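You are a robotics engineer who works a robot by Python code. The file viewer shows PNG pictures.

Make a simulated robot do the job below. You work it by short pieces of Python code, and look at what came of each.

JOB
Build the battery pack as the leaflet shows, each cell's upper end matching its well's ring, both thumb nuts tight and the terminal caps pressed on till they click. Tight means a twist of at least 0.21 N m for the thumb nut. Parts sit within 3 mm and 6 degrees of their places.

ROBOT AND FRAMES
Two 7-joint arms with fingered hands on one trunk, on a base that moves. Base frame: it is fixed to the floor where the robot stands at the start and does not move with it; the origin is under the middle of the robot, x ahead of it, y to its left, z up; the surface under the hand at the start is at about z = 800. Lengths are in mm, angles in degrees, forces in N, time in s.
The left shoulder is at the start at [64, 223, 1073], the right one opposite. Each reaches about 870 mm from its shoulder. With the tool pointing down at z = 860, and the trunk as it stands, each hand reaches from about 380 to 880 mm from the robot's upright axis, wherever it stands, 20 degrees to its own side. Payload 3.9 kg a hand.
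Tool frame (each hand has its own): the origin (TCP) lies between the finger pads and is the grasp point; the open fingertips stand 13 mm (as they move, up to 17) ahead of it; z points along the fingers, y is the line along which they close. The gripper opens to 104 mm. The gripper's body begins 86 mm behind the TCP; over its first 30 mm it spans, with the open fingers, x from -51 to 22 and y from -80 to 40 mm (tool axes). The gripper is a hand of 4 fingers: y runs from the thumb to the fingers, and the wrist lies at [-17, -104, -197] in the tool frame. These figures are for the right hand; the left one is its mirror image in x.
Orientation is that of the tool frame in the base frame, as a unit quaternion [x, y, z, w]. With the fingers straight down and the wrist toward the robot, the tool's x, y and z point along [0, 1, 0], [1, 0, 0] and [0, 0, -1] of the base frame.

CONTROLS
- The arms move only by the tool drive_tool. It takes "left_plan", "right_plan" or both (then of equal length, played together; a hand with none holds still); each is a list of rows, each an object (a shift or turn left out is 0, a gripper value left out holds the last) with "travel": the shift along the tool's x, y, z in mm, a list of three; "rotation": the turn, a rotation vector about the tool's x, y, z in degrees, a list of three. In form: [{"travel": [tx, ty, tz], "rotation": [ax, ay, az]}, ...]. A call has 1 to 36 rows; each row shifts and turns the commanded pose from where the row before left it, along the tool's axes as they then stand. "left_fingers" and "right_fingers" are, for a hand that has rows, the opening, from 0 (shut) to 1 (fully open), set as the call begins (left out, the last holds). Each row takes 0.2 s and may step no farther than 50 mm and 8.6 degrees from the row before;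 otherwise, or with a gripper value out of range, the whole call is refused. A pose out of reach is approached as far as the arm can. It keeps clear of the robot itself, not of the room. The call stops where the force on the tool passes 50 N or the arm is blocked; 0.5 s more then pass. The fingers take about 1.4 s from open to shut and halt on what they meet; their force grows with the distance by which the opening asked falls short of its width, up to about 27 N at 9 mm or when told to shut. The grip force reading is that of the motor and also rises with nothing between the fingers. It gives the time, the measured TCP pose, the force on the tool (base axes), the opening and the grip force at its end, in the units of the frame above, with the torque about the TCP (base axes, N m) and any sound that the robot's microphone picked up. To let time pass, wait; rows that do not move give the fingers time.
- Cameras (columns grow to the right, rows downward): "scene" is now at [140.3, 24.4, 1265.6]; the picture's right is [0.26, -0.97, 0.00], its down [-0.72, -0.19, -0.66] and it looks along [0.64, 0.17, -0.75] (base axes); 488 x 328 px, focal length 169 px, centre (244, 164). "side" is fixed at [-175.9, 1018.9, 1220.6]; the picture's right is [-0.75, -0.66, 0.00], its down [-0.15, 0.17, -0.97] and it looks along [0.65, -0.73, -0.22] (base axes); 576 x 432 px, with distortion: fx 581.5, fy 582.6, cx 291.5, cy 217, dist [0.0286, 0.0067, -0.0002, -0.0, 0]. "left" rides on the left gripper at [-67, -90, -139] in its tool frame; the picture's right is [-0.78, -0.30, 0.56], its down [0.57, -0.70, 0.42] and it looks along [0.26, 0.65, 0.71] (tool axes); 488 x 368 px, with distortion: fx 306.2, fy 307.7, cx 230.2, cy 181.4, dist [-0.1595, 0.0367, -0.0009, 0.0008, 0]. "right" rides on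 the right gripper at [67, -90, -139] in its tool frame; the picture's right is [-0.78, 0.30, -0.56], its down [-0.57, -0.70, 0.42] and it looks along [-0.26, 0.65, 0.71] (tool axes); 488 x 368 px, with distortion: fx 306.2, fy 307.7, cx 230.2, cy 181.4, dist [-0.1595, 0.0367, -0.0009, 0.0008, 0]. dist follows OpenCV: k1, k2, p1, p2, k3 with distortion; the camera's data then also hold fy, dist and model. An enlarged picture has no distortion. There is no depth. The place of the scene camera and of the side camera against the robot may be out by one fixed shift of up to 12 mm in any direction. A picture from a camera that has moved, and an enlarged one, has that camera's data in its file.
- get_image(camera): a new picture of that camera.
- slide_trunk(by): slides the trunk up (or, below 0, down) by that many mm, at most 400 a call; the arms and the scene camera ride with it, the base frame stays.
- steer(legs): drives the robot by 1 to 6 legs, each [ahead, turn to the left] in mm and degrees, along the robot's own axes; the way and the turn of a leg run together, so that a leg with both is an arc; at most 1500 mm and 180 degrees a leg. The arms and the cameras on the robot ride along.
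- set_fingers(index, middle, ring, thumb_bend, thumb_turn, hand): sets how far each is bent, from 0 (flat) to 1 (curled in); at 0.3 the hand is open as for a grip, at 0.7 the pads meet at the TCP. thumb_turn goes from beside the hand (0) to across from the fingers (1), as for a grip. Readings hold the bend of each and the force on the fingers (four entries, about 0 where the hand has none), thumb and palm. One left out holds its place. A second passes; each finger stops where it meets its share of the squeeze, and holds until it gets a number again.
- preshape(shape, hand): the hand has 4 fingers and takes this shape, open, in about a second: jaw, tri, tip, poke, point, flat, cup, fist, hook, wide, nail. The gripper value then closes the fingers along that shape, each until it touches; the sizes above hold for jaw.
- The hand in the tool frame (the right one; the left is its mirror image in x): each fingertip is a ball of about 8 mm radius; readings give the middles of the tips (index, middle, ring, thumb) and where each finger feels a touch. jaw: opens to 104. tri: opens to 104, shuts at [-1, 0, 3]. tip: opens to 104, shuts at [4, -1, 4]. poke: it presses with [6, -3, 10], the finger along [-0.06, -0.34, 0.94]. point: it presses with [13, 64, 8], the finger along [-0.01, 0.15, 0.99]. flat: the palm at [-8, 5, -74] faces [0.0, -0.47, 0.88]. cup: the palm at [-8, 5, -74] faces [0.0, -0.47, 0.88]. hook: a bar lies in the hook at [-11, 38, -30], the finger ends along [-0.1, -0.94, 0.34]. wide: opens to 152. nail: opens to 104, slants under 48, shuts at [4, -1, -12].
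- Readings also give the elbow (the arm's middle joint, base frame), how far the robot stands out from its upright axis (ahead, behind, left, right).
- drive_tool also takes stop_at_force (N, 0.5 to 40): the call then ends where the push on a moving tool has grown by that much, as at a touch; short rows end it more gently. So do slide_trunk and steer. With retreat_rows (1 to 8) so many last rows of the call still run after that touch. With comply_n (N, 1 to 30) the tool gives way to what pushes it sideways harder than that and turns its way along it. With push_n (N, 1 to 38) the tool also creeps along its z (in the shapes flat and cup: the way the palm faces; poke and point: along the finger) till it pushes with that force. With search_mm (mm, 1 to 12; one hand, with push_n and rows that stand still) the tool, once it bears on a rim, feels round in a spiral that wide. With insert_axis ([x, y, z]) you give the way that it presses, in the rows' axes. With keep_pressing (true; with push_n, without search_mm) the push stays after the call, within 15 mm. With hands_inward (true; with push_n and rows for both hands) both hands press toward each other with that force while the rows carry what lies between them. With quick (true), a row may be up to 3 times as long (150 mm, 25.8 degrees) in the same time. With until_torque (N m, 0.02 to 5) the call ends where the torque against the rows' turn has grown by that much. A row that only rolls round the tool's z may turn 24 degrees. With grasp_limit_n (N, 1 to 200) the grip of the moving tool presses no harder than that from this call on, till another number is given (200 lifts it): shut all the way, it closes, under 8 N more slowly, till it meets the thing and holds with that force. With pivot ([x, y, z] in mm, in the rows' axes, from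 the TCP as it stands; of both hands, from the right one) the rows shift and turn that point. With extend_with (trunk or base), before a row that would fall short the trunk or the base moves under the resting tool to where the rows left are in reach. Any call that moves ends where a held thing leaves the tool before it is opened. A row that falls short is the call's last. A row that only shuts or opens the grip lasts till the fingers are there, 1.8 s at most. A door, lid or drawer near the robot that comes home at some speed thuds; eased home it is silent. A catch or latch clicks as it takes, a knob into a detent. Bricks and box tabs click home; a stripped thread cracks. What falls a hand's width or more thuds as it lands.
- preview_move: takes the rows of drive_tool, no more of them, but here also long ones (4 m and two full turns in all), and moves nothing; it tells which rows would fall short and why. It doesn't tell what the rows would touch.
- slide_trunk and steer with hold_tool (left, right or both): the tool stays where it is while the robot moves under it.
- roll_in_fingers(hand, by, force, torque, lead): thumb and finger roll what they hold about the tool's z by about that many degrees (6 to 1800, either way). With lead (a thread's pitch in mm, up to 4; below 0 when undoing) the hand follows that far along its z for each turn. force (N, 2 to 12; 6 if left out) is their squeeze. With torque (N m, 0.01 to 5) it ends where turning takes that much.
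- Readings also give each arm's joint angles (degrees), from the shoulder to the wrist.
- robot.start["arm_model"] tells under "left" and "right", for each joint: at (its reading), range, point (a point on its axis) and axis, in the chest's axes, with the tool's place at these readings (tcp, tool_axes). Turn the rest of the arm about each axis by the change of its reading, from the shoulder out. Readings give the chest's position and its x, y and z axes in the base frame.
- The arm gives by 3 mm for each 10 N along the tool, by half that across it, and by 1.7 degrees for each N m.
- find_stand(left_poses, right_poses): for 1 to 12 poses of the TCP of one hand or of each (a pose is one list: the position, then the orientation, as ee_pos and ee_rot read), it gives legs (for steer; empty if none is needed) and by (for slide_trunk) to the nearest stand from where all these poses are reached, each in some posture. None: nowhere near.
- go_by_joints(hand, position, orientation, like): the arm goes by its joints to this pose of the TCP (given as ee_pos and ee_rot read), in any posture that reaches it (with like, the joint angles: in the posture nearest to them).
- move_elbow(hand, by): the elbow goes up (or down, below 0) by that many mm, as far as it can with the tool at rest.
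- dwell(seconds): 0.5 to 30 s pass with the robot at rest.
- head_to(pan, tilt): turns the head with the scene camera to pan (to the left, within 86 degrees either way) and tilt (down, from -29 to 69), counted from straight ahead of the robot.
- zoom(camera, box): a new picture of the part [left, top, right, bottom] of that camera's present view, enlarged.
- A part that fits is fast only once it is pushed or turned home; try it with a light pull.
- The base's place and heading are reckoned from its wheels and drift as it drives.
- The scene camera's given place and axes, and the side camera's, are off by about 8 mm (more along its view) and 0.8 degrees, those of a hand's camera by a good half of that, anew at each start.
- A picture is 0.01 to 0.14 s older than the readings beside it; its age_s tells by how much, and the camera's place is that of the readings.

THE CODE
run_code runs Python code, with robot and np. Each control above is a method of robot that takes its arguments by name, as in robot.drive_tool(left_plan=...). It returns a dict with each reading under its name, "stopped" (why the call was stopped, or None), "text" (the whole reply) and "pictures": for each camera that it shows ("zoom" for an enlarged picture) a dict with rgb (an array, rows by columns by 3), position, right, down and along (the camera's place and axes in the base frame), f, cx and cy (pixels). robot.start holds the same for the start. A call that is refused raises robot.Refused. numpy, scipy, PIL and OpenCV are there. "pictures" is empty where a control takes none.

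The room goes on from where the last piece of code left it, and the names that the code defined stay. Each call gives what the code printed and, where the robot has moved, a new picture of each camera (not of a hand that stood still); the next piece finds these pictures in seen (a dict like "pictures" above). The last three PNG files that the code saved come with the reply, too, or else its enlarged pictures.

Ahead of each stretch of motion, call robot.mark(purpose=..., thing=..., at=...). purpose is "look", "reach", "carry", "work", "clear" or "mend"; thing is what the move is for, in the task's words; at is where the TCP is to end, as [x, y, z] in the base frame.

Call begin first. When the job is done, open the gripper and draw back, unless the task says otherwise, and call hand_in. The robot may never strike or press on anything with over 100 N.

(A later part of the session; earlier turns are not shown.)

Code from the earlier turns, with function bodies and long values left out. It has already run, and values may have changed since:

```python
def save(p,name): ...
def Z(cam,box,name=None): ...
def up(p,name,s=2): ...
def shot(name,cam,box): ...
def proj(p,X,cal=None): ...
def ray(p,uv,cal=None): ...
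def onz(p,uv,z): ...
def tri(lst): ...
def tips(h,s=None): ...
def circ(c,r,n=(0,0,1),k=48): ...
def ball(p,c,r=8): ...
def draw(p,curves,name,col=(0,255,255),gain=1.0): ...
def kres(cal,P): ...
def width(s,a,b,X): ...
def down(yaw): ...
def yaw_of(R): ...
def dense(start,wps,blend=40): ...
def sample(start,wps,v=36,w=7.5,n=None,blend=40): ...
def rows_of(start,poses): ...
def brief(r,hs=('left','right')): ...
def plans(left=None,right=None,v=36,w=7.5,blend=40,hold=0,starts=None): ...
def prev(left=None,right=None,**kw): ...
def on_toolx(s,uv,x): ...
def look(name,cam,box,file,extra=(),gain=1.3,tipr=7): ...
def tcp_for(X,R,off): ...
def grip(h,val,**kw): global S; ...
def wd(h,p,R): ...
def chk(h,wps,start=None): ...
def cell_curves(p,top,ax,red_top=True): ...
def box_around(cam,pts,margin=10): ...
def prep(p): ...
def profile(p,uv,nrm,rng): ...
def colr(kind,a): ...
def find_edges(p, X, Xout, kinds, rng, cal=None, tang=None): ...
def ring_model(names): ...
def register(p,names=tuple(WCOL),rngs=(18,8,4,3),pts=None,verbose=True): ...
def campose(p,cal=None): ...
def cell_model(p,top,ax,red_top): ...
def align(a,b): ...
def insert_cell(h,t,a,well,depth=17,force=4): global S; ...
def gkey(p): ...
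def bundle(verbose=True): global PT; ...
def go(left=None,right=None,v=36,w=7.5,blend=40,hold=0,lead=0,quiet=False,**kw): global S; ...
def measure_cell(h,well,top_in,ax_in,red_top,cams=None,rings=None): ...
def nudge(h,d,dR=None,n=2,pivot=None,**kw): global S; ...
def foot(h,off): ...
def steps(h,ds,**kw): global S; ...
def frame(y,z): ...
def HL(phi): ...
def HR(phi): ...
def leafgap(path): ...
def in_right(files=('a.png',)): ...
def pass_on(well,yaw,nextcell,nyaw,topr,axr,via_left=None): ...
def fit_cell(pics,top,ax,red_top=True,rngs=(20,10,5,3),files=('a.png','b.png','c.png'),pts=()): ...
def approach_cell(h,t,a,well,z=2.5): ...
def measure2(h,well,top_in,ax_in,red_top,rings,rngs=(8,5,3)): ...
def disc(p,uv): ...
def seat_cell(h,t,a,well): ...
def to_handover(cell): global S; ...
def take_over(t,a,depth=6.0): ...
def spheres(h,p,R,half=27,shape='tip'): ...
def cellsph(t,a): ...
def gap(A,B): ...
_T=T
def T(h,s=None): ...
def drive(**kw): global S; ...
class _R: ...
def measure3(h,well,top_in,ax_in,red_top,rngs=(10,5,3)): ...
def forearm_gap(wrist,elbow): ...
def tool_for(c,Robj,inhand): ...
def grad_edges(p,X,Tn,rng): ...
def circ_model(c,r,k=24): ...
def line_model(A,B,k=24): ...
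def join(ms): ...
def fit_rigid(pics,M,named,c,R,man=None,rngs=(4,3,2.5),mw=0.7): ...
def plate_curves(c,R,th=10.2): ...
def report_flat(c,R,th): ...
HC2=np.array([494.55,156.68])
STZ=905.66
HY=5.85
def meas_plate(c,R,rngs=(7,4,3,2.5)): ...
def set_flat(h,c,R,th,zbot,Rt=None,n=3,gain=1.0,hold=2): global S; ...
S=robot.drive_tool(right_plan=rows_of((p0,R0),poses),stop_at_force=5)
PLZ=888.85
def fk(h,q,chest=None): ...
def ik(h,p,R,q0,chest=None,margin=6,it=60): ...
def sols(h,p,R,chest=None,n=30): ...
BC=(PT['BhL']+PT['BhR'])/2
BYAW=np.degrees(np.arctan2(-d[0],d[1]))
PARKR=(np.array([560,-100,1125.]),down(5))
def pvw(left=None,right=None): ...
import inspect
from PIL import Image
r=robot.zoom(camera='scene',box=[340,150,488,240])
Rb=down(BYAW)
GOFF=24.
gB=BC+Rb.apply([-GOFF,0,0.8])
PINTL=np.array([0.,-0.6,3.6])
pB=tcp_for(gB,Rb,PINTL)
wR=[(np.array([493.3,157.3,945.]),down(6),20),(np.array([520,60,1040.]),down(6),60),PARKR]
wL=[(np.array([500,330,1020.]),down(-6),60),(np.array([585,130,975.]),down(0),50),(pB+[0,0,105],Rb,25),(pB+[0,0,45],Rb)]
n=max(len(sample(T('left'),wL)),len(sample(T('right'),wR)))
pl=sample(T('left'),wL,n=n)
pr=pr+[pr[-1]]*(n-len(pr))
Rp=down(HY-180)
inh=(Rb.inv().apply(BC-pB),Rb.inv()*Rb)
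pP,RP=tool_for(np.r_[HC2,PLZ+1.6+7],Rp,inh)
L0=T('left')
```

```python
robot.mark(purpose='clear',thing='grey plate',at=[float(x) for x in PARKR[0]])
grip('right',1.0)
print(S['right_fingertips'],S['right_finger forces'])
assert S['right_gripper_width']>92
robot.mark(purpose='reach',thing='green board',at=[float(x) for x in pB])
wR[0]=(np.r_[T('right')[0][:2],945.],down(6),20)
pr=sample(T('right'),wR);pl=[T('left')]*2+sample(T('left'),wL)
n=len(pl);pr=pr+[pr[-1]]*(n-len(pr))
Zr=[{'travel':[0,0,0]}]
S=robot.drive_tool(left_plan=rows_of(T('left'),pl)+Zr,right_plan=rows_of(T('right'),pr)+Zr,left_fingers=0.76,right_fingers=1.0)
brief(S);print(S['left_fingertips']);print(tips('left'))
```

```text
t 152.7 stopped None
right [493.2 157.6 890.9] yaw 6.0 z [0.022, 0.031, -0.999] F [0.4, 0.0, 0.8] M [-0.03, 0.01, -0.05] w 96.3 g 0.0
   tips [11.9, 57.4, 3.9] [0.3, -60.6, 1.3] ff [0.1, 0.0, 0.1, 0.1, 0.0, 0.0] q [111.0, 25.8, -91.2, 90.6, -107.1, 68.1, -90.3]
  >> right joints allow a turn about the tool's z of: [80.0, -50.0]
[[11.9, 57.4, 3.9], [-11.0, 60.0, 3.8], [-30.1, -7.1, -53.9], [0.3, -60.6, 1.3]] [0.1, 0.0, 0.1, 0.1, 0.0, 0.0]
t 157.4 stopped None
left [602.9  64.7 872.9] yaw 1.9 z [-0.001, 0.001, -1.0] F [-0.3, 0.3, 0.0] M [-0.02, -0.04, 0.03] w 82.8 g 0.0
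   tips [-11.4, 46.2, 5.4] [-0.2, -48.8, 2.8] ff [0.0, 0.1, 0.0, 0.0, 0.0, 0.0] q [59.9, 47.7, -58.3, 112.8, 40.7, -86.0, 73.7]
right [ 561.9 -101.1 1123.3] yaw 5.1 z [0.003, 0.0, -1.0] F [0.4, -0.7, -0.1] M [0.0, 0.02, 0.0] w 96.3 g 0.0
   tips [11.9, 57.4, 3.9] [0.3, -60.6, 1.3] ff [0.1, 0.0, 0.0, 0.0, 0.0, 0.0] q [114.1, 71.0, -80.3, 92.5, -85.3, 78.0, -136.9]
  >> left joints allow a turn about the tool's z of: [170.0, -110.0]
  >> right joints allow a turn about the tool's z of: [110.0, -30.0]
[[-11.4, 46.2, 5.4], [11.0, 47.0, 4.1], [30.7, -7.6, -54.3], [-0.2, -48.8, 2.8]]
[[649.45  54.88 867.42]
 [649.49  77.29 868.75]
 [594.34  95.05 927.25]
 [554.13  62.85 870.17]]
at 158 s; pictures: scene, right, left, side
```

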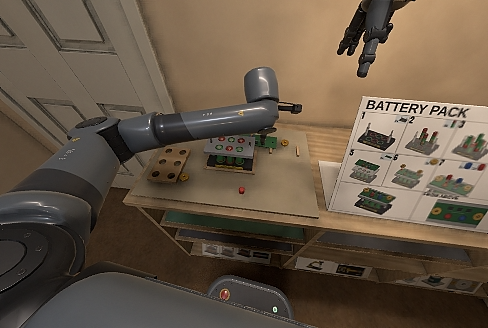

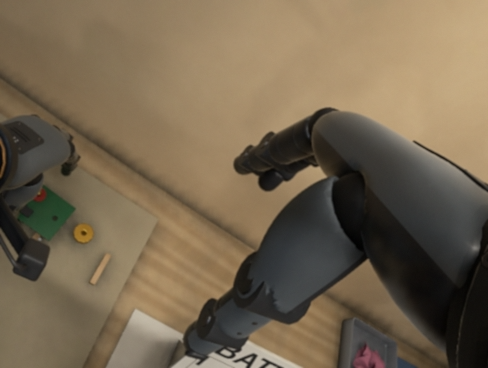

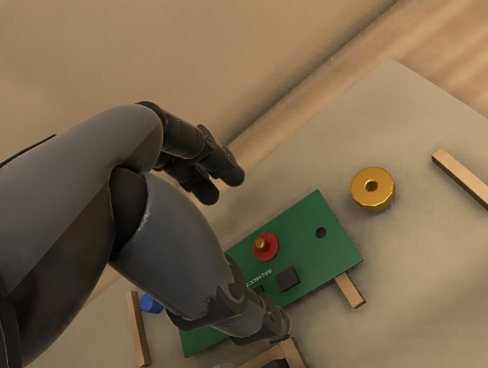

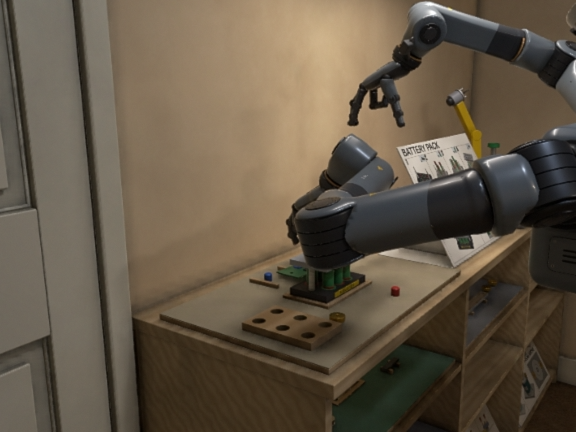

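```python
bo=[PT[k] for k in ('Bfl','Bfr','Bnr','Bnl','Bfl')]
Rpl=down(HY);pc=np.r_[494.1,156.7,PLZ]
plo=np.array([pc+Rpl.apply([sx*74,sy*42,0]) for sx,sy in ((1,1),(-1,1),(-1,-1),(1,-1),(1,1))])
tg=[ball(shot('tmp','left',[120,100,460,368]),t-[0,0,45],8) for t in tips('left')[[0,1,3]]]
p=look('b1','left',[120,110,460,368],'a.png',extra=[np.array(bo),plo,circ(PT['N2'],13.85)]+tg,gain=1.3)
p=shot('n2','left',[330,150,420,218]);draw(p,[],'b.png',gain=1.2)
print(S['left_elbow'])
p=look('b2','scene',[200,95,310,175],'c.png',extra=[np.array(bo),plo],gain=1.3)
```

```text
b1 {'Bfl': (147, 468), 'Bfr': (525, 215), 'BhL': (195, 537), 'BhR': (535, 326), 'Bnl': (183, 663), 'Bnr': (647, 399), 'Hfr': (420, 667), 'N2': (668, 206), 'Pfl': (668, 671), 'Tb': (261, 427), 'Tr': (376, 352), 'capB': (82, 509)}
[322.0, 373.8, 1001.9]
b2 {'Bfl': (357, 307), 'Bfr': (669, 349), 'BhL': (373, 351), 'BhR': (634, 388), 'Bnl': (330, 392), 'Bnr': (659, 438), 'Hfl': (142, 414), 'Hfr': (483, 447), 'Hnl': (91, 561), 'Hnr': (464, 600), 'N2': (735, 385), 'P1': (678, 574), 'P2': (755, 593), 'P3': (834, 612), 'P4': (660, 647), 'Pfl': (586, 510), 'Pfr': (949, 596), 'PhL': (597, 592), 'SLs': (136, 407), 'SLt': (126, 352), 'SRs': (444, 437), 'SRt': (447, 382), 'Tb': (462, 327), 'Tr': (553, 339), 'Wfl': (230, 461), 'Wfm': (302, 468), 'Wfr': (376, 475), 'Wnl': (210, 528), 'Wnm': (286, 536), 'Wnr': (363, 544), 'capB': (300, 295), 'G1': (293, 320), 'Tfl': (217, 361), 'Tnm': (280, 437)}
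at 164 s; pictures: a.png, b.png, c.png
```

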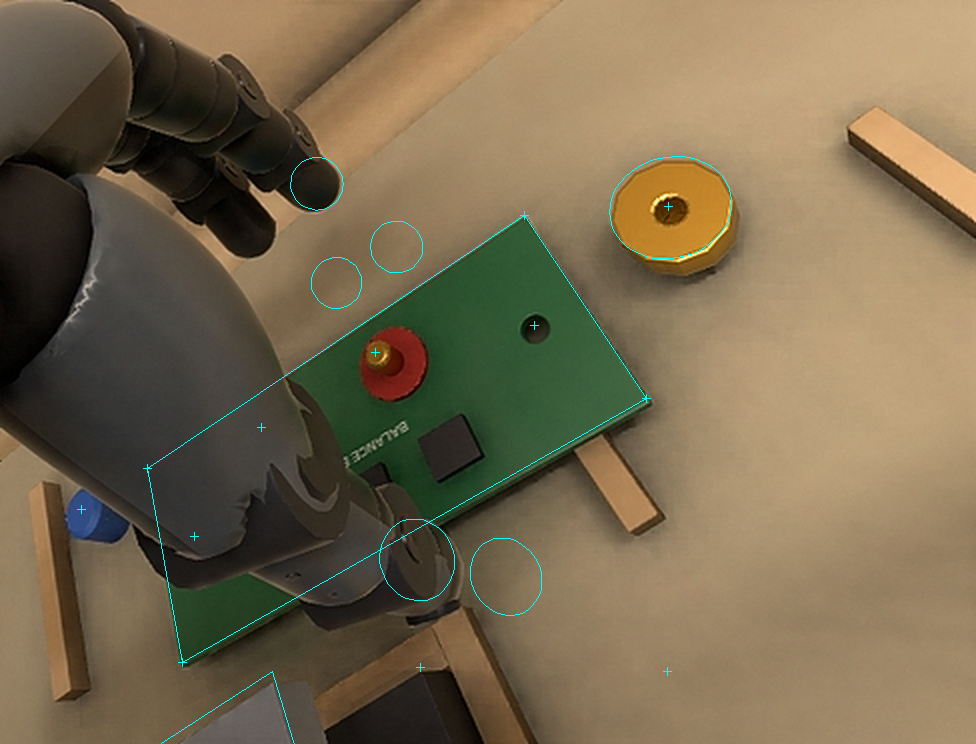

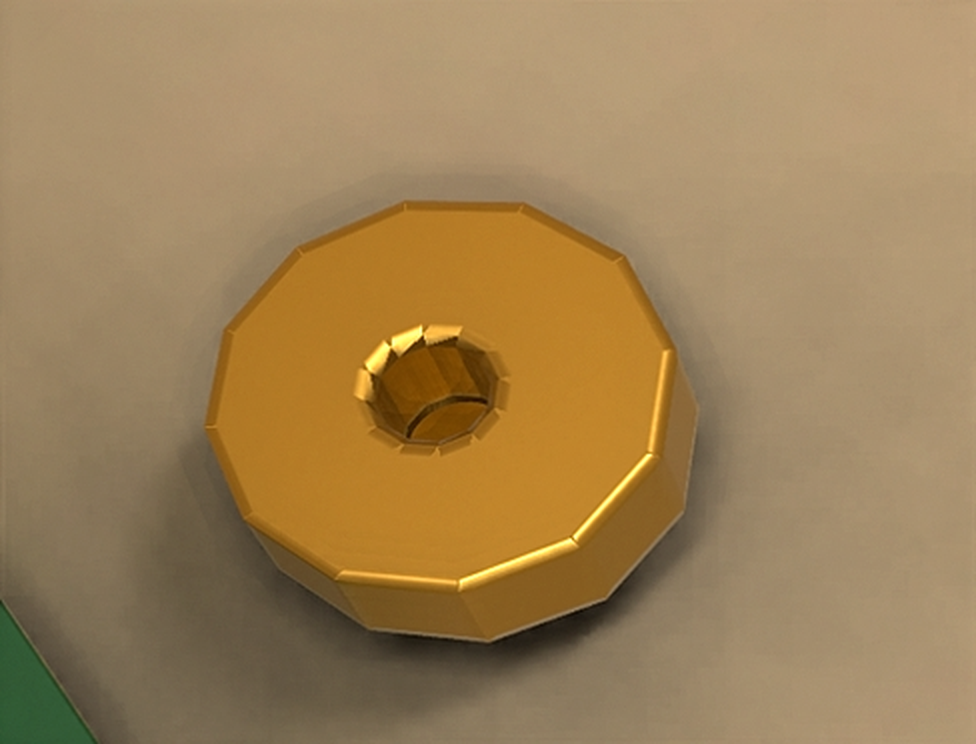

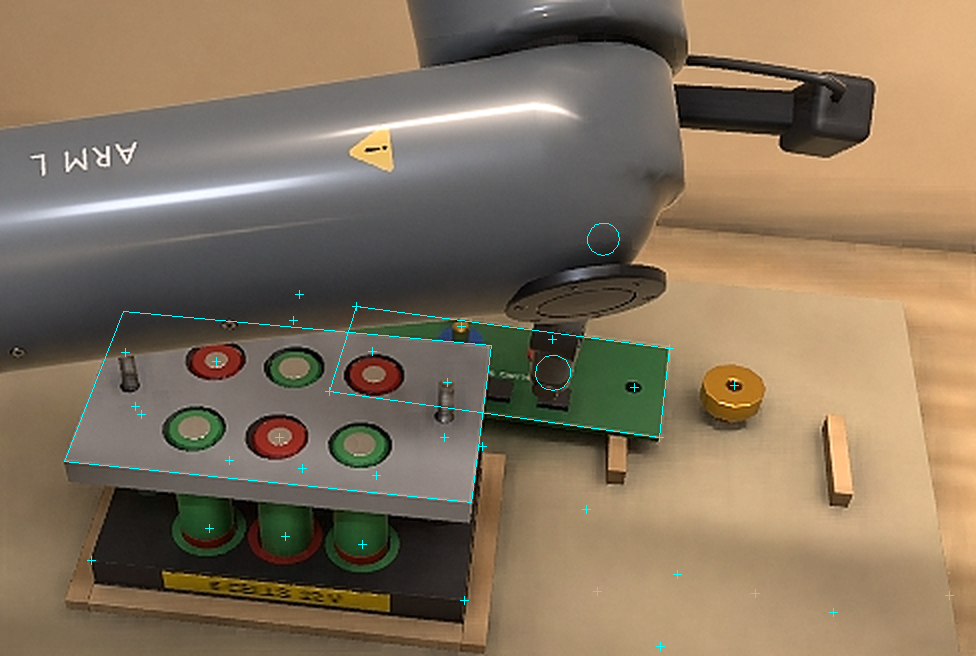

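```python
robot.mark(purpose='reach',thing='green board',at=[603.6,65.4,827.3])
go(left=[(np.array([603.6,65.4,827.3]),Rb)],v=14,hold=1,left_fingers=0.69)
print(tips('left'))
```

```text
t 165.8 stopped None
left [603.4  65.6 827.8] yaw 2.4 z [-0.003, -0.0, -1.0] F [0.0, 0.3, -0.1] M [-0.01, -0.01, -0.03] w 72.2 g 0.1
   tips [-10.9, 44.5, 3.9] [0.1, -42.8, 3.3] ff [0.0, 0.0, 0.0, 0.1, 0.1, 0.0] q [56.0, 46.5, -61.3, 110.9, 35.4, -82.2, 75.1]
  >> left joints allow a turn about the tool's z of: [180.0, -110.0]
   err left [-0.2  0.2  0.5] [-0.    0.16  0.28]
[[648.31  56.6  823.77]
 [646.21  77.73 822.98]
 [594.66  95.95 882.12]
 [560.63  63.88 824.62]]
at 166 s; pictures: scene, left, side
```

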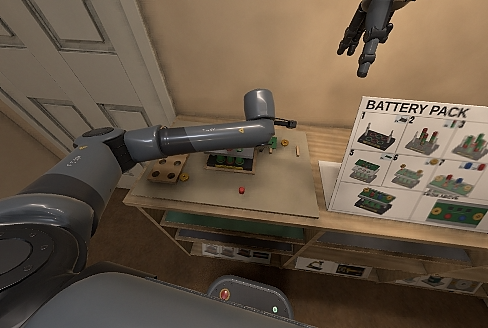

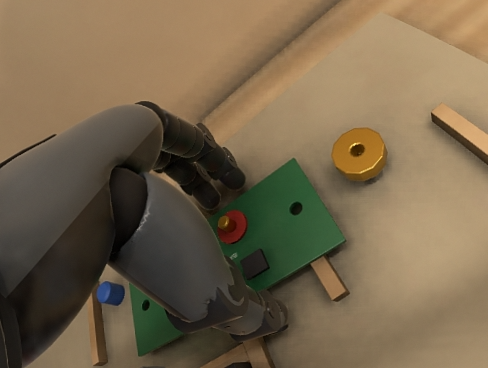

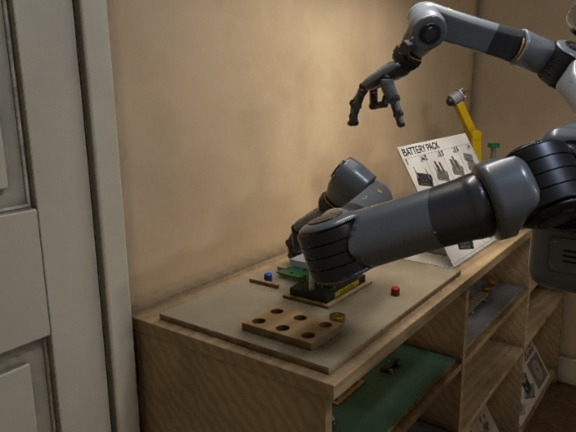

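```python
p=shot('n2b','left',[315,120,405,188]);draw(p,[],'b.png',gain=1.2)
p=look('b3a','left',[120,110,460,368],'c.png',extra=[np.array(bo)],gain=1.3)
S=robot.drive_tool(left_plan=[{'travel':[0,0,0.8]},{'travel':[0,0,0]},{'travel':[0,0,0]},{'travel':[0,0,0]}],left_fingers=0.0,grasp_limit_n=14);brief(S,['left'])
print(S['left_fingertips'],S.get('left_touch'));print(tips('left'))
p=look('b3','left',[120,110,460,368],'a.png',extra=[np.array(bo)],gain=1.3)
```

```text
b3a {'Bfl': (44, 445), 'Bfr': (472, 143), 'BhL': (88, 524), 'BhR': (477, 270), 'Bnl': (63, 672), 'Bnr': (607, 353), 'Hfr': (321, 684), 'N2': (638, 121), 'Pfl': (623, 694), 'Tb': (161, 395), 'Tr': (292, 304)}
t 172.0 stopped None
left [603.7  66.4 825.7] yaw 2.4 z [-0.003, -0.0, -1.0] F [-0.3, 0.2, 0.0] M [0.02, -0.01, -0.03] w 53.5 g 14.0
   tips [-10.2, 33.2, 4.0] [-0.7, -37.0, 3.6] ff [7.2, 6.4, 0.0, 0.0, 13.5, 0.0] q [55.9, 46.4, -61.4, 110.7, 35.3, -82.1, 75.1]
  >> left_touch: [[-10.2, 27.1, 3.8], [11.4, 27.2, 4.0], -, [-0.4, -31.4, 3.4]]
  >> left joints allow a turn about the tool's z of: [170.0, -110.0]
[[-10.2, 33.2, 4.0], [11.1, 32.6, 4.1], [29.7, -5.5, -62.4], [-0.7, -37.0, 3.6]] [[-10.2, 27.1, 3.8], [11.4, 27.2, 4.0], None, [-0.4, -31.4, 3.4]]
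[[637.29  57.62 821.61]
 [635.79  78.87 821.51]
 [597.12  95.84 888.12]
 [566.75  64.13 822.2 ]]
b3 {'Bfl': (34, 443), 'Bfr': (463, 139), 'BhL': (77, 522), 'BhR': (467, 266), 'Bnl': (51, 671), 'Bnr': (597, 349), 'Hfr': (307, 683), 'N2': (628, 116), 'Pfl': (611, 693), 'Tb': (150, 392), 'Tr': (281, 301)}
at 173 s; pictures: scene, left, side, b.png, c.png, a.png
```

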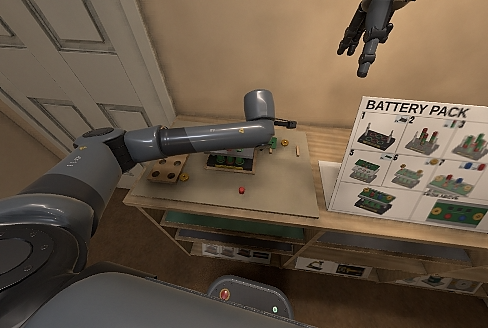

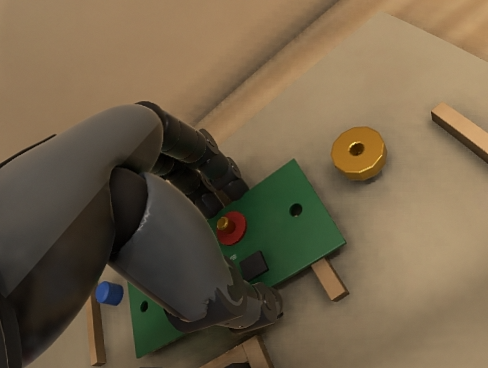

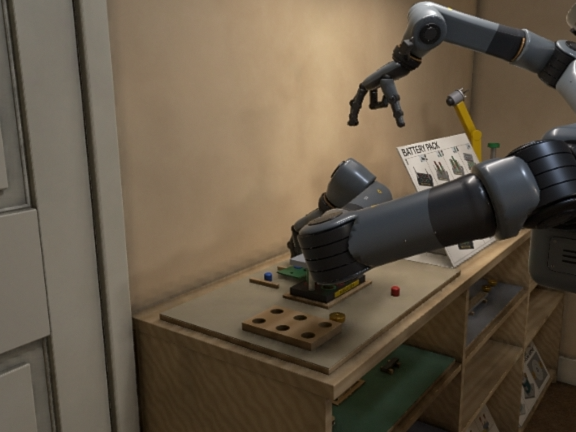

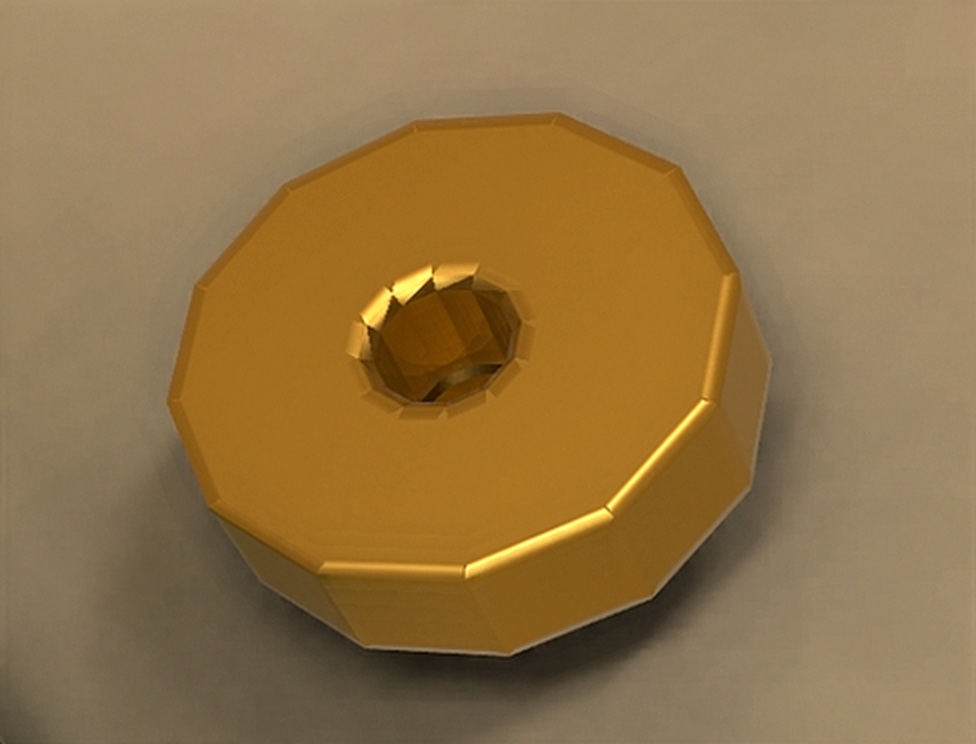

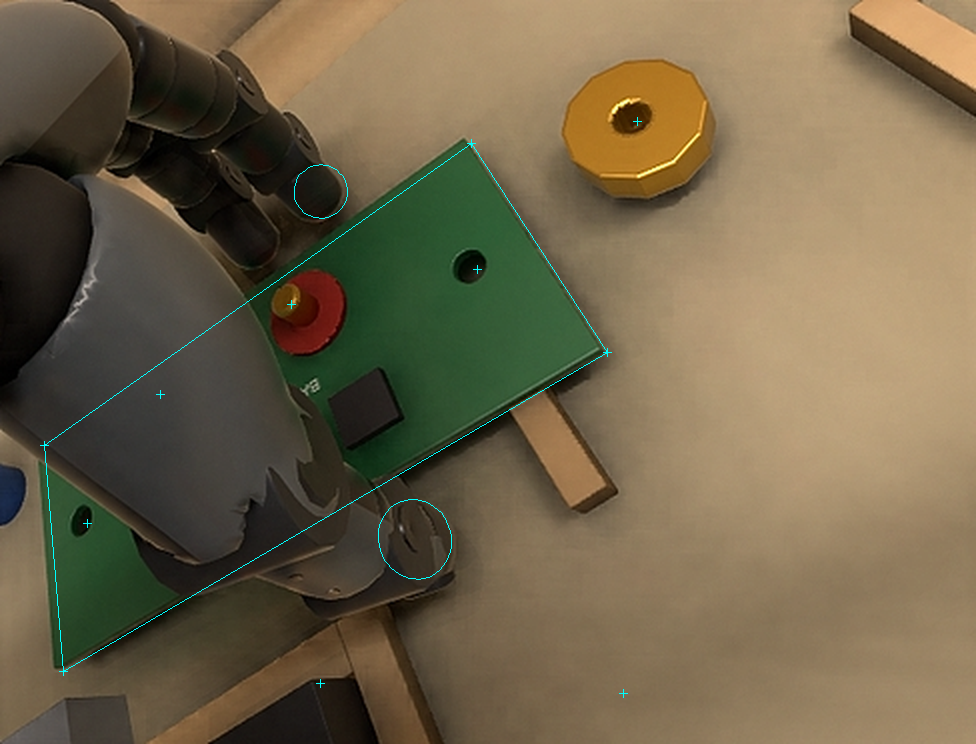

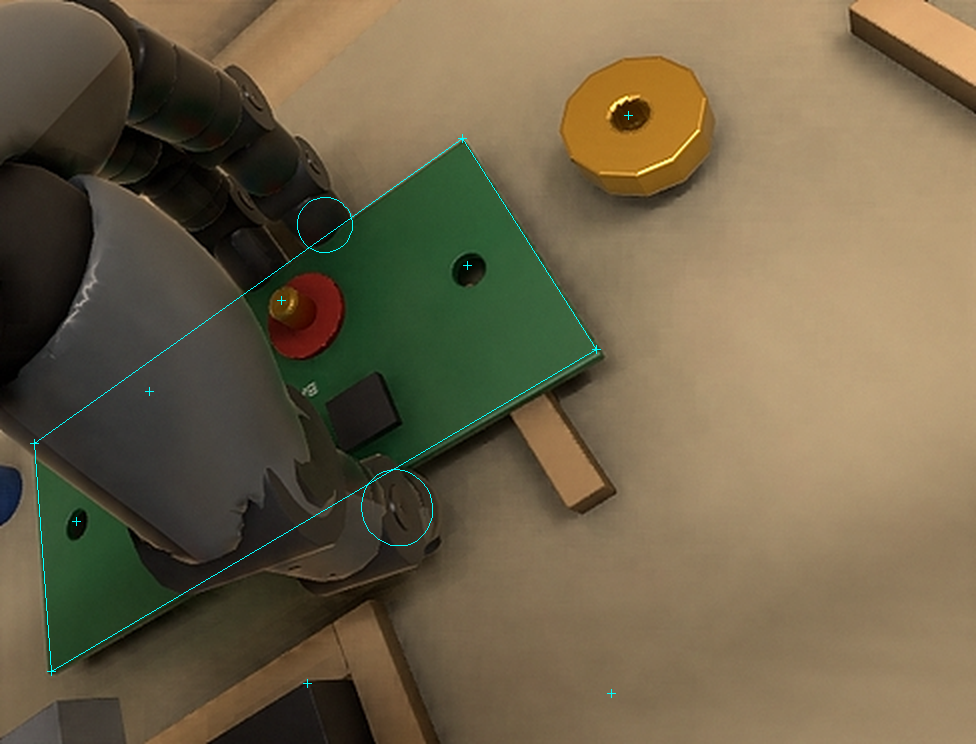

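```python
BW,BL,BT=29.75,74.,2.5
BN={'fl':[BL,BW,0],'fr':[-BL,BW,0],'nl':[BL,-BW,0],'nr':[-BL,-BW,0],'hL':[60,0,0],'hR':[-60,0,0],'Tb':[21,12.9,-10.5],'Tr':[-21,12.9,-10.5]}
BN={k:np.array(v,float) for k,v in BN.items()}
def board_curves(c,R):
    o=[c+R.apply([BN[k] for k in ('fl','fr','nr','nl','fl')])]
    o+=[c+R.apply(circ(BN[k],3.75)) for k in ('hL','hR')]+[c+R.apply(circ(BN[k],3.7)) for k in ('Tb','Tr')]
    return o
BMOD=join([line_model(BN['fl'],BN['fr'],40),line_model(BN['fr'],BN['nr']),line_model(BN['nl'],BN['fl']),circ_model(BN['hL'],3.75),circ_model(BN['hR'],3.75)])
pa=shot('b4','left',[200,140,370,268]);pb=shot('b5','left',[115,260,260,368])
c,R=fit_rigid([pa,pb],BMOD,BN,BC,Rb,rngs=(10,6,4,3))
print(c,np.degrees((R*Rb.inv()).as_rotvec()))
draw(pa,board_curves(c,R),'a.png',gain=1.4);draw(pb,board_curves(c,R),'b.png',gain=1.4)
p0,R0=_T('left',S);print(R0.inv().apply(c-p0),np.degrees((R0.inv()*R).as_rotvec()),T('left')[0],p0)
```

```text
edges [('left', 55, 0.41), ('left', 47, 0.26)]
[600.87  89.37 824.27] [-0.09  0.2  -0.16]
[23.07 -1.85  1.43] [ 0.04 -0.09  0.44] [603.7  66.4 825.7] [603.7  66.4 825.7]
at 176 s; pictures: a.png, b.png
```

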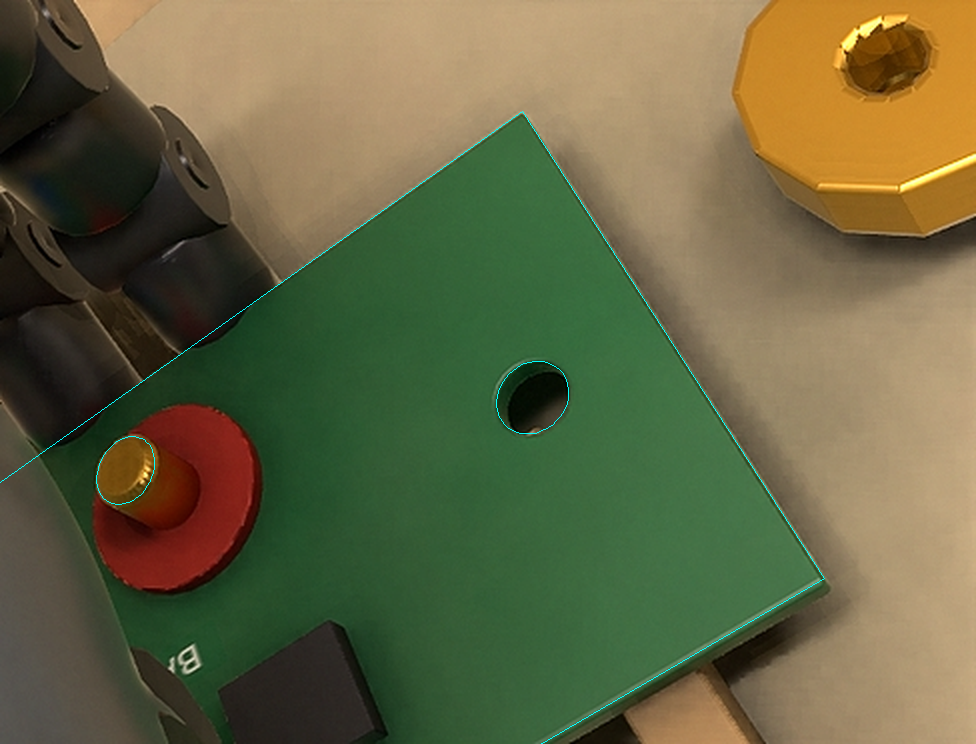

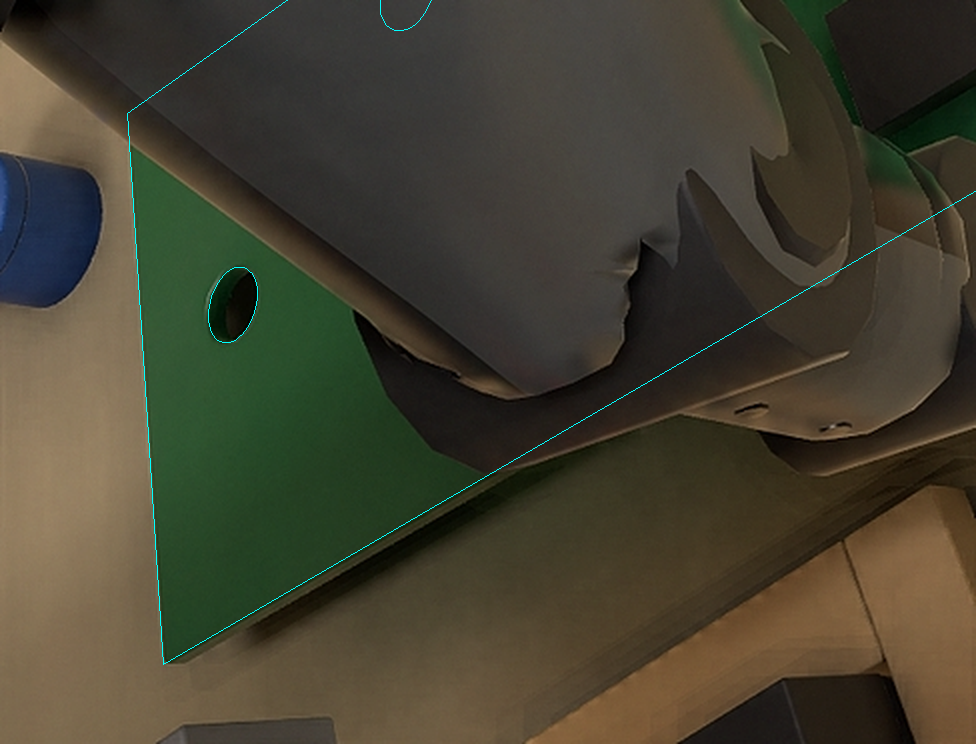

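```python
BT=3.0
inhB=(R0.inv().apply(c-p0),R0.inv()*R)
pH,RH=tool_for(np.r_[HC2,STZ+BT+8],down(HY-180),inhB);print(pH,yaw_of(RH))
p0=T('left')[0]
w=[(p0+[0,0,60],down(2.4),20),(np.array([585,80,945.]),down(-15),30),(np.array([540,125,952.]),down(-86),40),(pH+[6,-6,30],down(-160),15),(pH+[0,0,12],RH,5),(pH,RH)]
ps=sample(T('left'),w,v=30,w=8.2);print(len(ps))
cs=np.array([[p+R_.apply(inhB[0]+inhB[1].apply(BN[k])) for k in ('fl','fr','nl','nr')] for p,R_ in ps])
print('maxx',cs[:,:,0].max(1).round(),'minx',cs[:,:,0].min(1).round(),'z',cs[:,:,2].min(1).round())
rows=rows_of(T('left'),ps);print(max(np.linalg.norm(r['rotation']) for r in rows))
txt=robot.preview_move(left_plan=rows)['text'];print(txt)
```

```text
[490.19 179.42 918.06] -173.71359781423527
26
maxx [633. 633. 632. 633. 635. 641. 648. 652. 655. 655. 654. 650. 645. 637. 634. 631. 627. 620. 611. 600. 587. 574. 559. 541. 532. 532.] minx [569. 569. 567. 558. 541. 530. 521. 513. 506. 500. 495. 491. 489. 487. 481. 473. 467. 462. 458. 455. 453. 454. 455. 456. 457. 457.] z [832. 854. 884. 912. 935. 940. 943. 945. 947. 947. 948. 948. 949. 949. 949. 949. 949. 949. 948. 948. 947. 946. 945. 935. 924. 917.]
8.163392541878222
every row is in reach
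left fingertips at the last pose, as now bent (base frame): [[456.0, 185.0, 914.0], [458.0, 165.0, 914.0], [498.0, 150.0, 982.0], [528.0, 183.0, 915.0]]
at 178 s; pictures: scene, side
```

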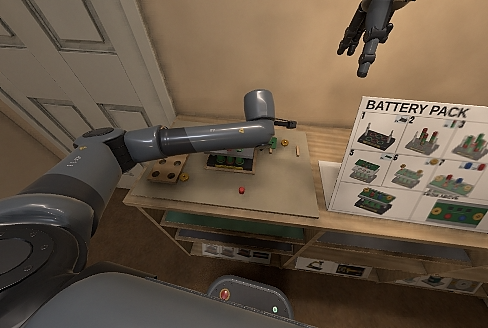

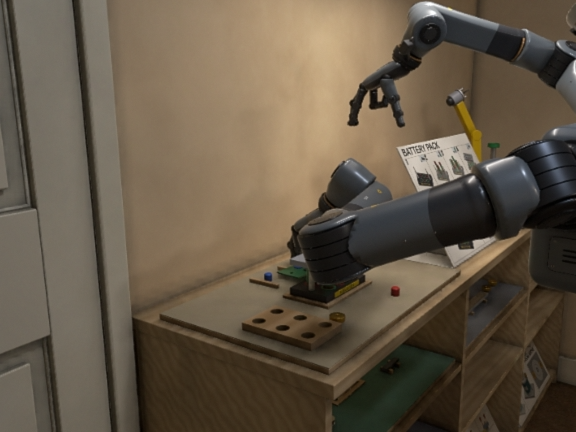

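```python
robot.mark(purpose='carry',thing='green board',at=[490.2,179.4,897.])
w[-1]=(pH+[0,0,2],RH)
go(left=w,v=30,w=8.0,hold=2)
print(S['left_fingertips'],S['left_elbow'])
p0,R0=T('left');c=p0+R0.apply(inhB[0]);R=R0*inhB[1];print(c)
pa=shot('b6','left',[200,140,370,268]);pb=shot('b7','left',[115,260,260,368])
c,R=fit_rigid([pa,pb],BMOD,BN,c,R,rngs=(10,6,4,3))
p0,R0=_T('left',S);print(c,R0.inv().apply(c-p0),np.degrees((R0.inv()*R).as_rotvec()))
draw(pa,board_curves(c,R)+[PT['SLt'],PT['SRt']],'a.png',gain=1.4);draw(pb,board_curves(c,R)+[PT['SLt'],PT['SRt']],'b.png',gain=1.4)
```

```text
t 185.3 stopped None
left [490.8 180.3 920.5] yaw -173.7 z [0.002, -0.007, -1.0] F [0.3, 1.0, -1.1] M [0.0, -0.03, -0.01] w 53.6 g 14.9
   tips [-10.2, 33.2, 4.0] [-0.7, -37.0, 3.6] ff [6.9, 6.2, 0.0, 0.0, 13.2, 0.1] q [79.1, 59.6, -63.3, 94.7, 128.5, -113.6, -112.9]
  >> left_touch: [[-9.7, 27.4, 4.2], [10.7, 27.8, 4.2], -, [0.8, -30.8, 3.1]]
  >> left joints allow a turn about the tool's z of: [70.0, -270.0]
   err left [0.61 0.88 0.44] [-0.31 -0.14  0.04]
[[-10.2, 33.2, 4.0], [11.1, 32.6, 4.1], [29.7, -5.4, -63.7], [-0.7, -37.0, 3.6]] [317.0, 394.5, 1112.9]
[495.18 157.56 919.23]
 edges [('left', 37, 0.26), ('left', 45, 0.52)]
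[493.63 156.14 917.25] [24.3  -0.15  3.43] [-0.31 -1.49  0.77]
at 187 s; pictures: scene, left, side, a.png, b.png
```

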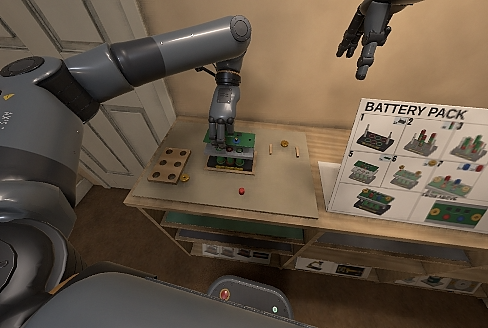

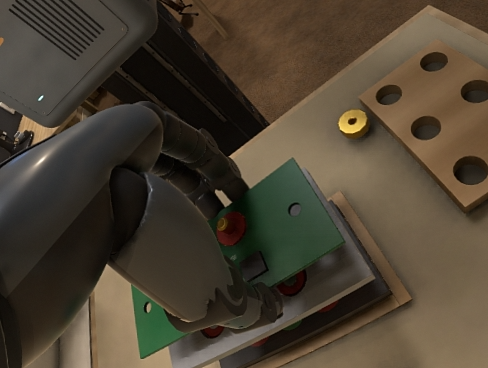

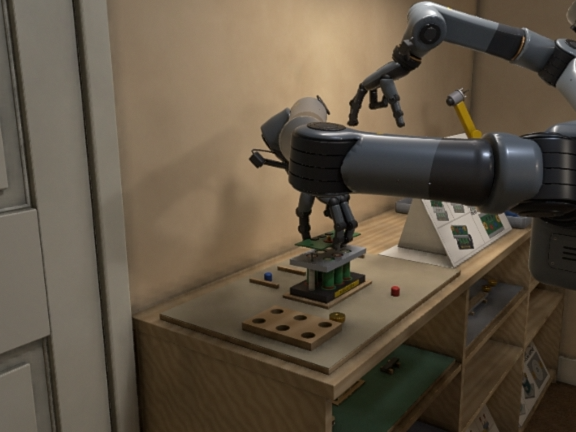

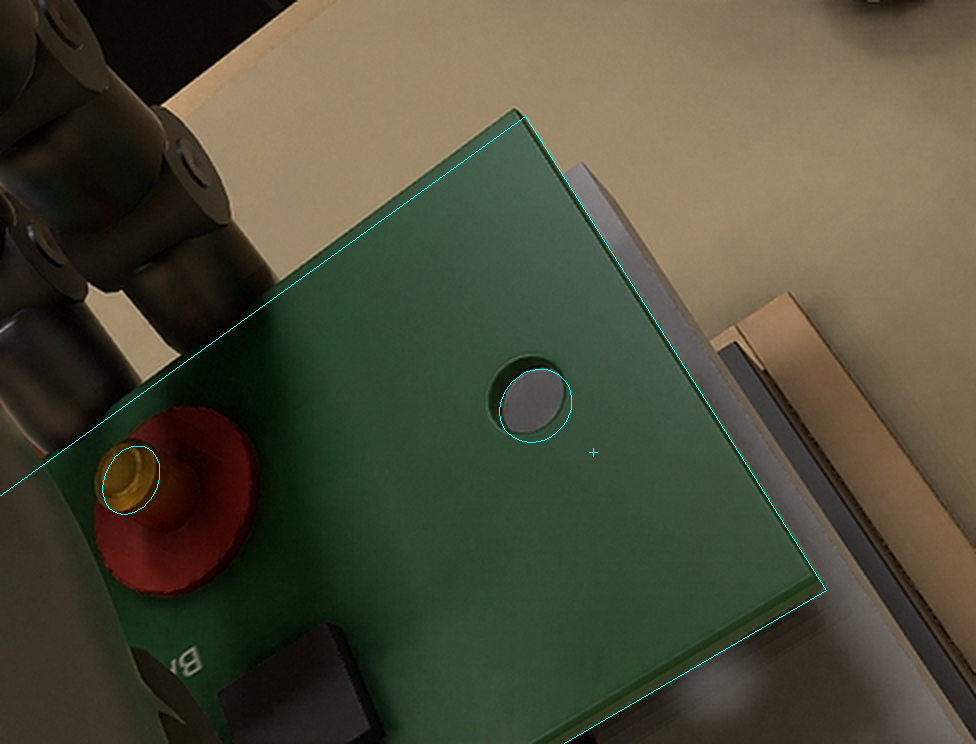

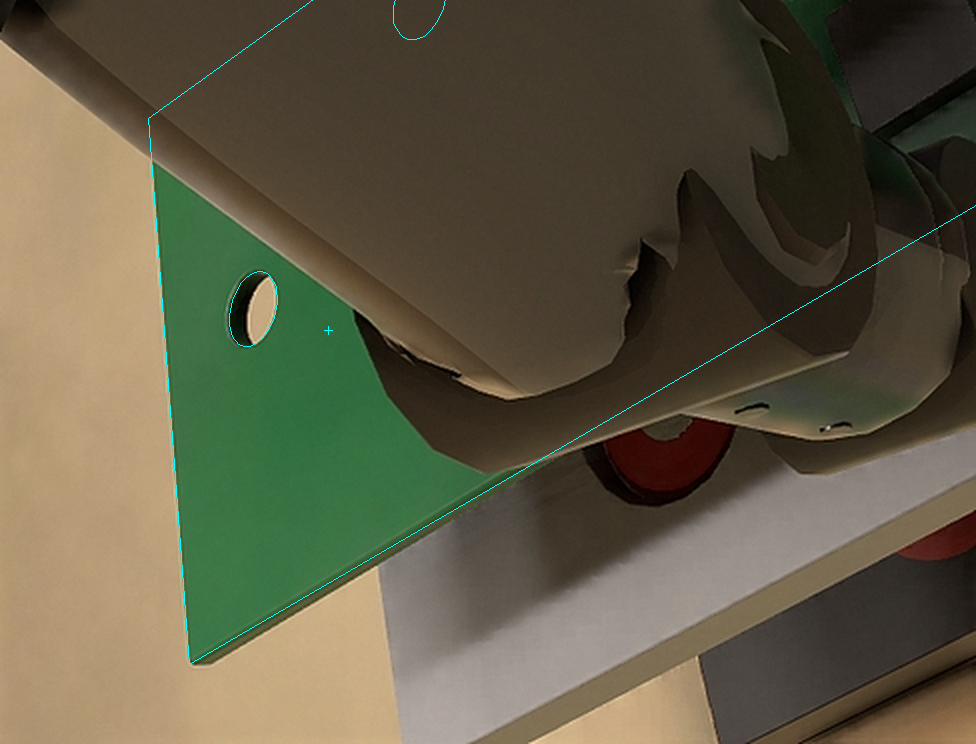

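```python
p0,R0=T('left');c=p0+R0.apply(inhB[0]);R=R0*inhB[1]
BMOD2=join([line_model(BN['fl'],BN['fr'],40),line_model(BN['nl'],BN['nr'],40),line_model(BN['fr'],BN['nr']),line_model(BN['nl'],BN['fl']),circ_model(BN['hL'],3.75),circ_model(BN['hR'],3.75)])
pics=[]
for cam,b in (('side',[280,210,382,300]),('scene',[192,120,273,182])):
    p=shot('p_'+cam,cam,b);register(p);pics.append(p)
for p,f in zip(pics,('a.png','b.png')): draw(p,board_curves(c,R)+[PT['SLt'],PT['SRt'],plo],f,gain=1.4)
for p in pics: print({k:proj(p,c+R.apply(v)).round(0).tolist() for k,v in BN.items()})
# in-hand by hand-picked points
man=[{'fr':(514,109),'nr':(816,576),'hR':(527,393),'Tr':(124,474)},{'nl':(190,662),'hL':(252,309)}]
c2,R2=fit_rigid([pa,pb],BMOD,BN,c,R,man=man,rngs=())
p1,R1=_T('left',S);print(c2,R1.inv().apply(c2-p1),np.degrees((R1.inv()*R2).as_rotvec()))
```

```text
reg side [-0.01 -0.   -0.04 -0.    0.    0.  ] n 78 inl 66 med 0.4 bias out/in -0.31 -0.27
 reg scene [ 0.12  0.1   0.28 -0.01  0.01  0.  ] n 118 inl 107 med 0.24 bias out/in -0.17 0.18
{'fl': [861.0, 213.0], 'fr': [473.0, 385.0], 'nl': [616.0, 173.0], 'nr': [213.0, 336.0], 'hL': [703.0, 207.0], 'hR': [382.0, 343.0], 'Tb': [659.0, 208.0], 'Tr': [548.0, 254.0]}
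{'fl': [712.0, 281.0], 'fr': [174.0, 231.0], 'nl': [730.0, 136.0], 'nr': [230.0, 93.0], 'hL': [671.0, 201.0], 'hR': [251.0, 164.0], 'Tb': [525.0, 192.0], 'Tr': [373.0, 178.0]}
 manual rms 0.9817261730817164
[492.99 155.91 917.57] [24.46  0.51  3.1 ] [-0.25 -1.81  0.34]
at 190 s; pictures: a.png, b.png
```

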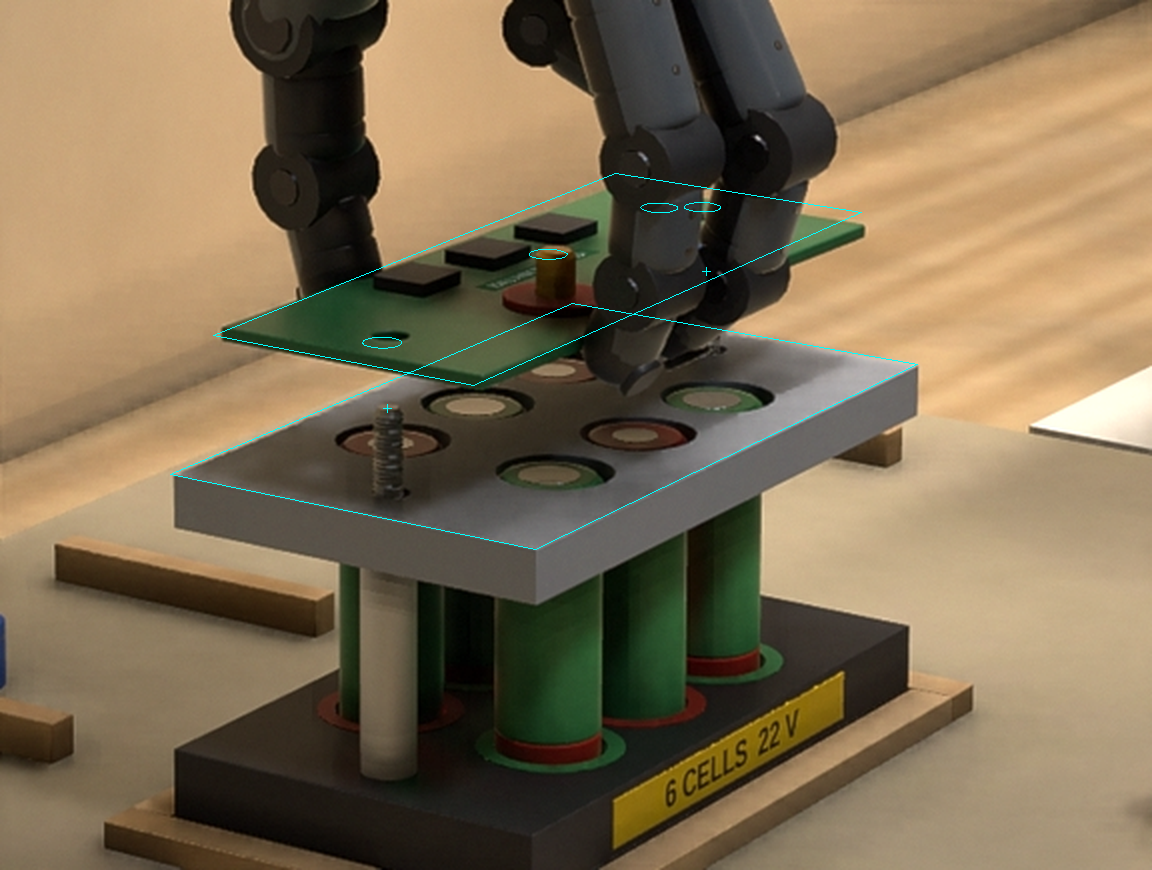

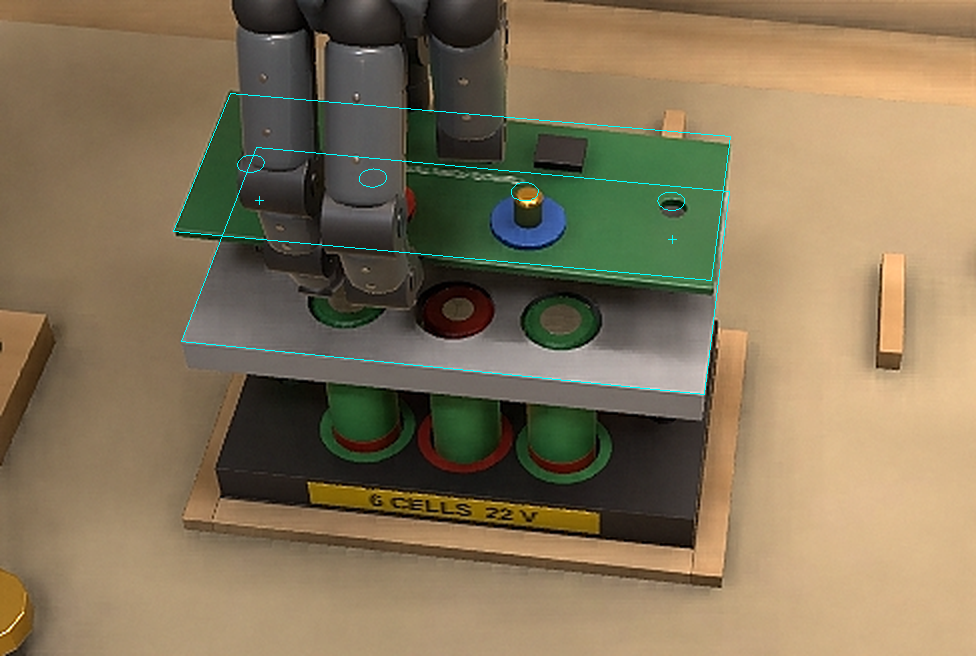

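```python
man=[{'fl':(864,225),'fr':(473,376),'nr':(222,329),'hR':(389,337),'Tr':(556,251)},{'fl':(713,287),'fr':(175,231),'nl':(730,145),'nr':(231,93),'hL':(672,205),'Tb':(528,194)}]
def rep_board(c,R):
    print(' centre',c,'tilt/yaw',np.degrees((R*down(HY-180).inv()).as_rotvec()),'holes-studs',[(c+R.apply([x,0,BT])-PT[s]).round(2).tolist() for x,s in ((-60,'SLt'),(60,'SRt'))])
c1,R1=fit_rigid(pics,BMOD2,BN,c,R,man=man,rngs=());rep_board(c1,R1)
c,R=fit_rigid(pics,BMOD2,BN,c1,R1,man=man,rngs=(3,2.5));rep_board(c,R)
for p,f in zip(pics,('a.png','b.png')): draw(p,board_curves(c,R)+[PT['SLt'],PT['SRt']],f,gain=1.4)
p0,R0=T('left');print(R0.inv().apply(c-p0),np.degrees((R0.inv()*R).as_rotvec()))
```

```text
manual rms 2.0263597719717086
 centre [494.56 156.93 918.86] tilt/yaw [1.11 0.27 0.16] holes-studs [[-0.22, 0.29, 11.42], [0.04, 0.31, 9.0]]
 manual rms 2.0263596158454162
 edges [('side', 105, 0.4), ('scene', 125, 0.34)]
 centre [494.35 156.82 918.79] tilt/yaw [1.39 0.05 0.36] holes-studs [[-0.63, 0.17, 11.61], [0.05, 0.25, 8.67]]
[23.71 -0.94  1.88] [ 0.04 -1.8   0.12]
at 190 s; pictures: a.png, b.png
```

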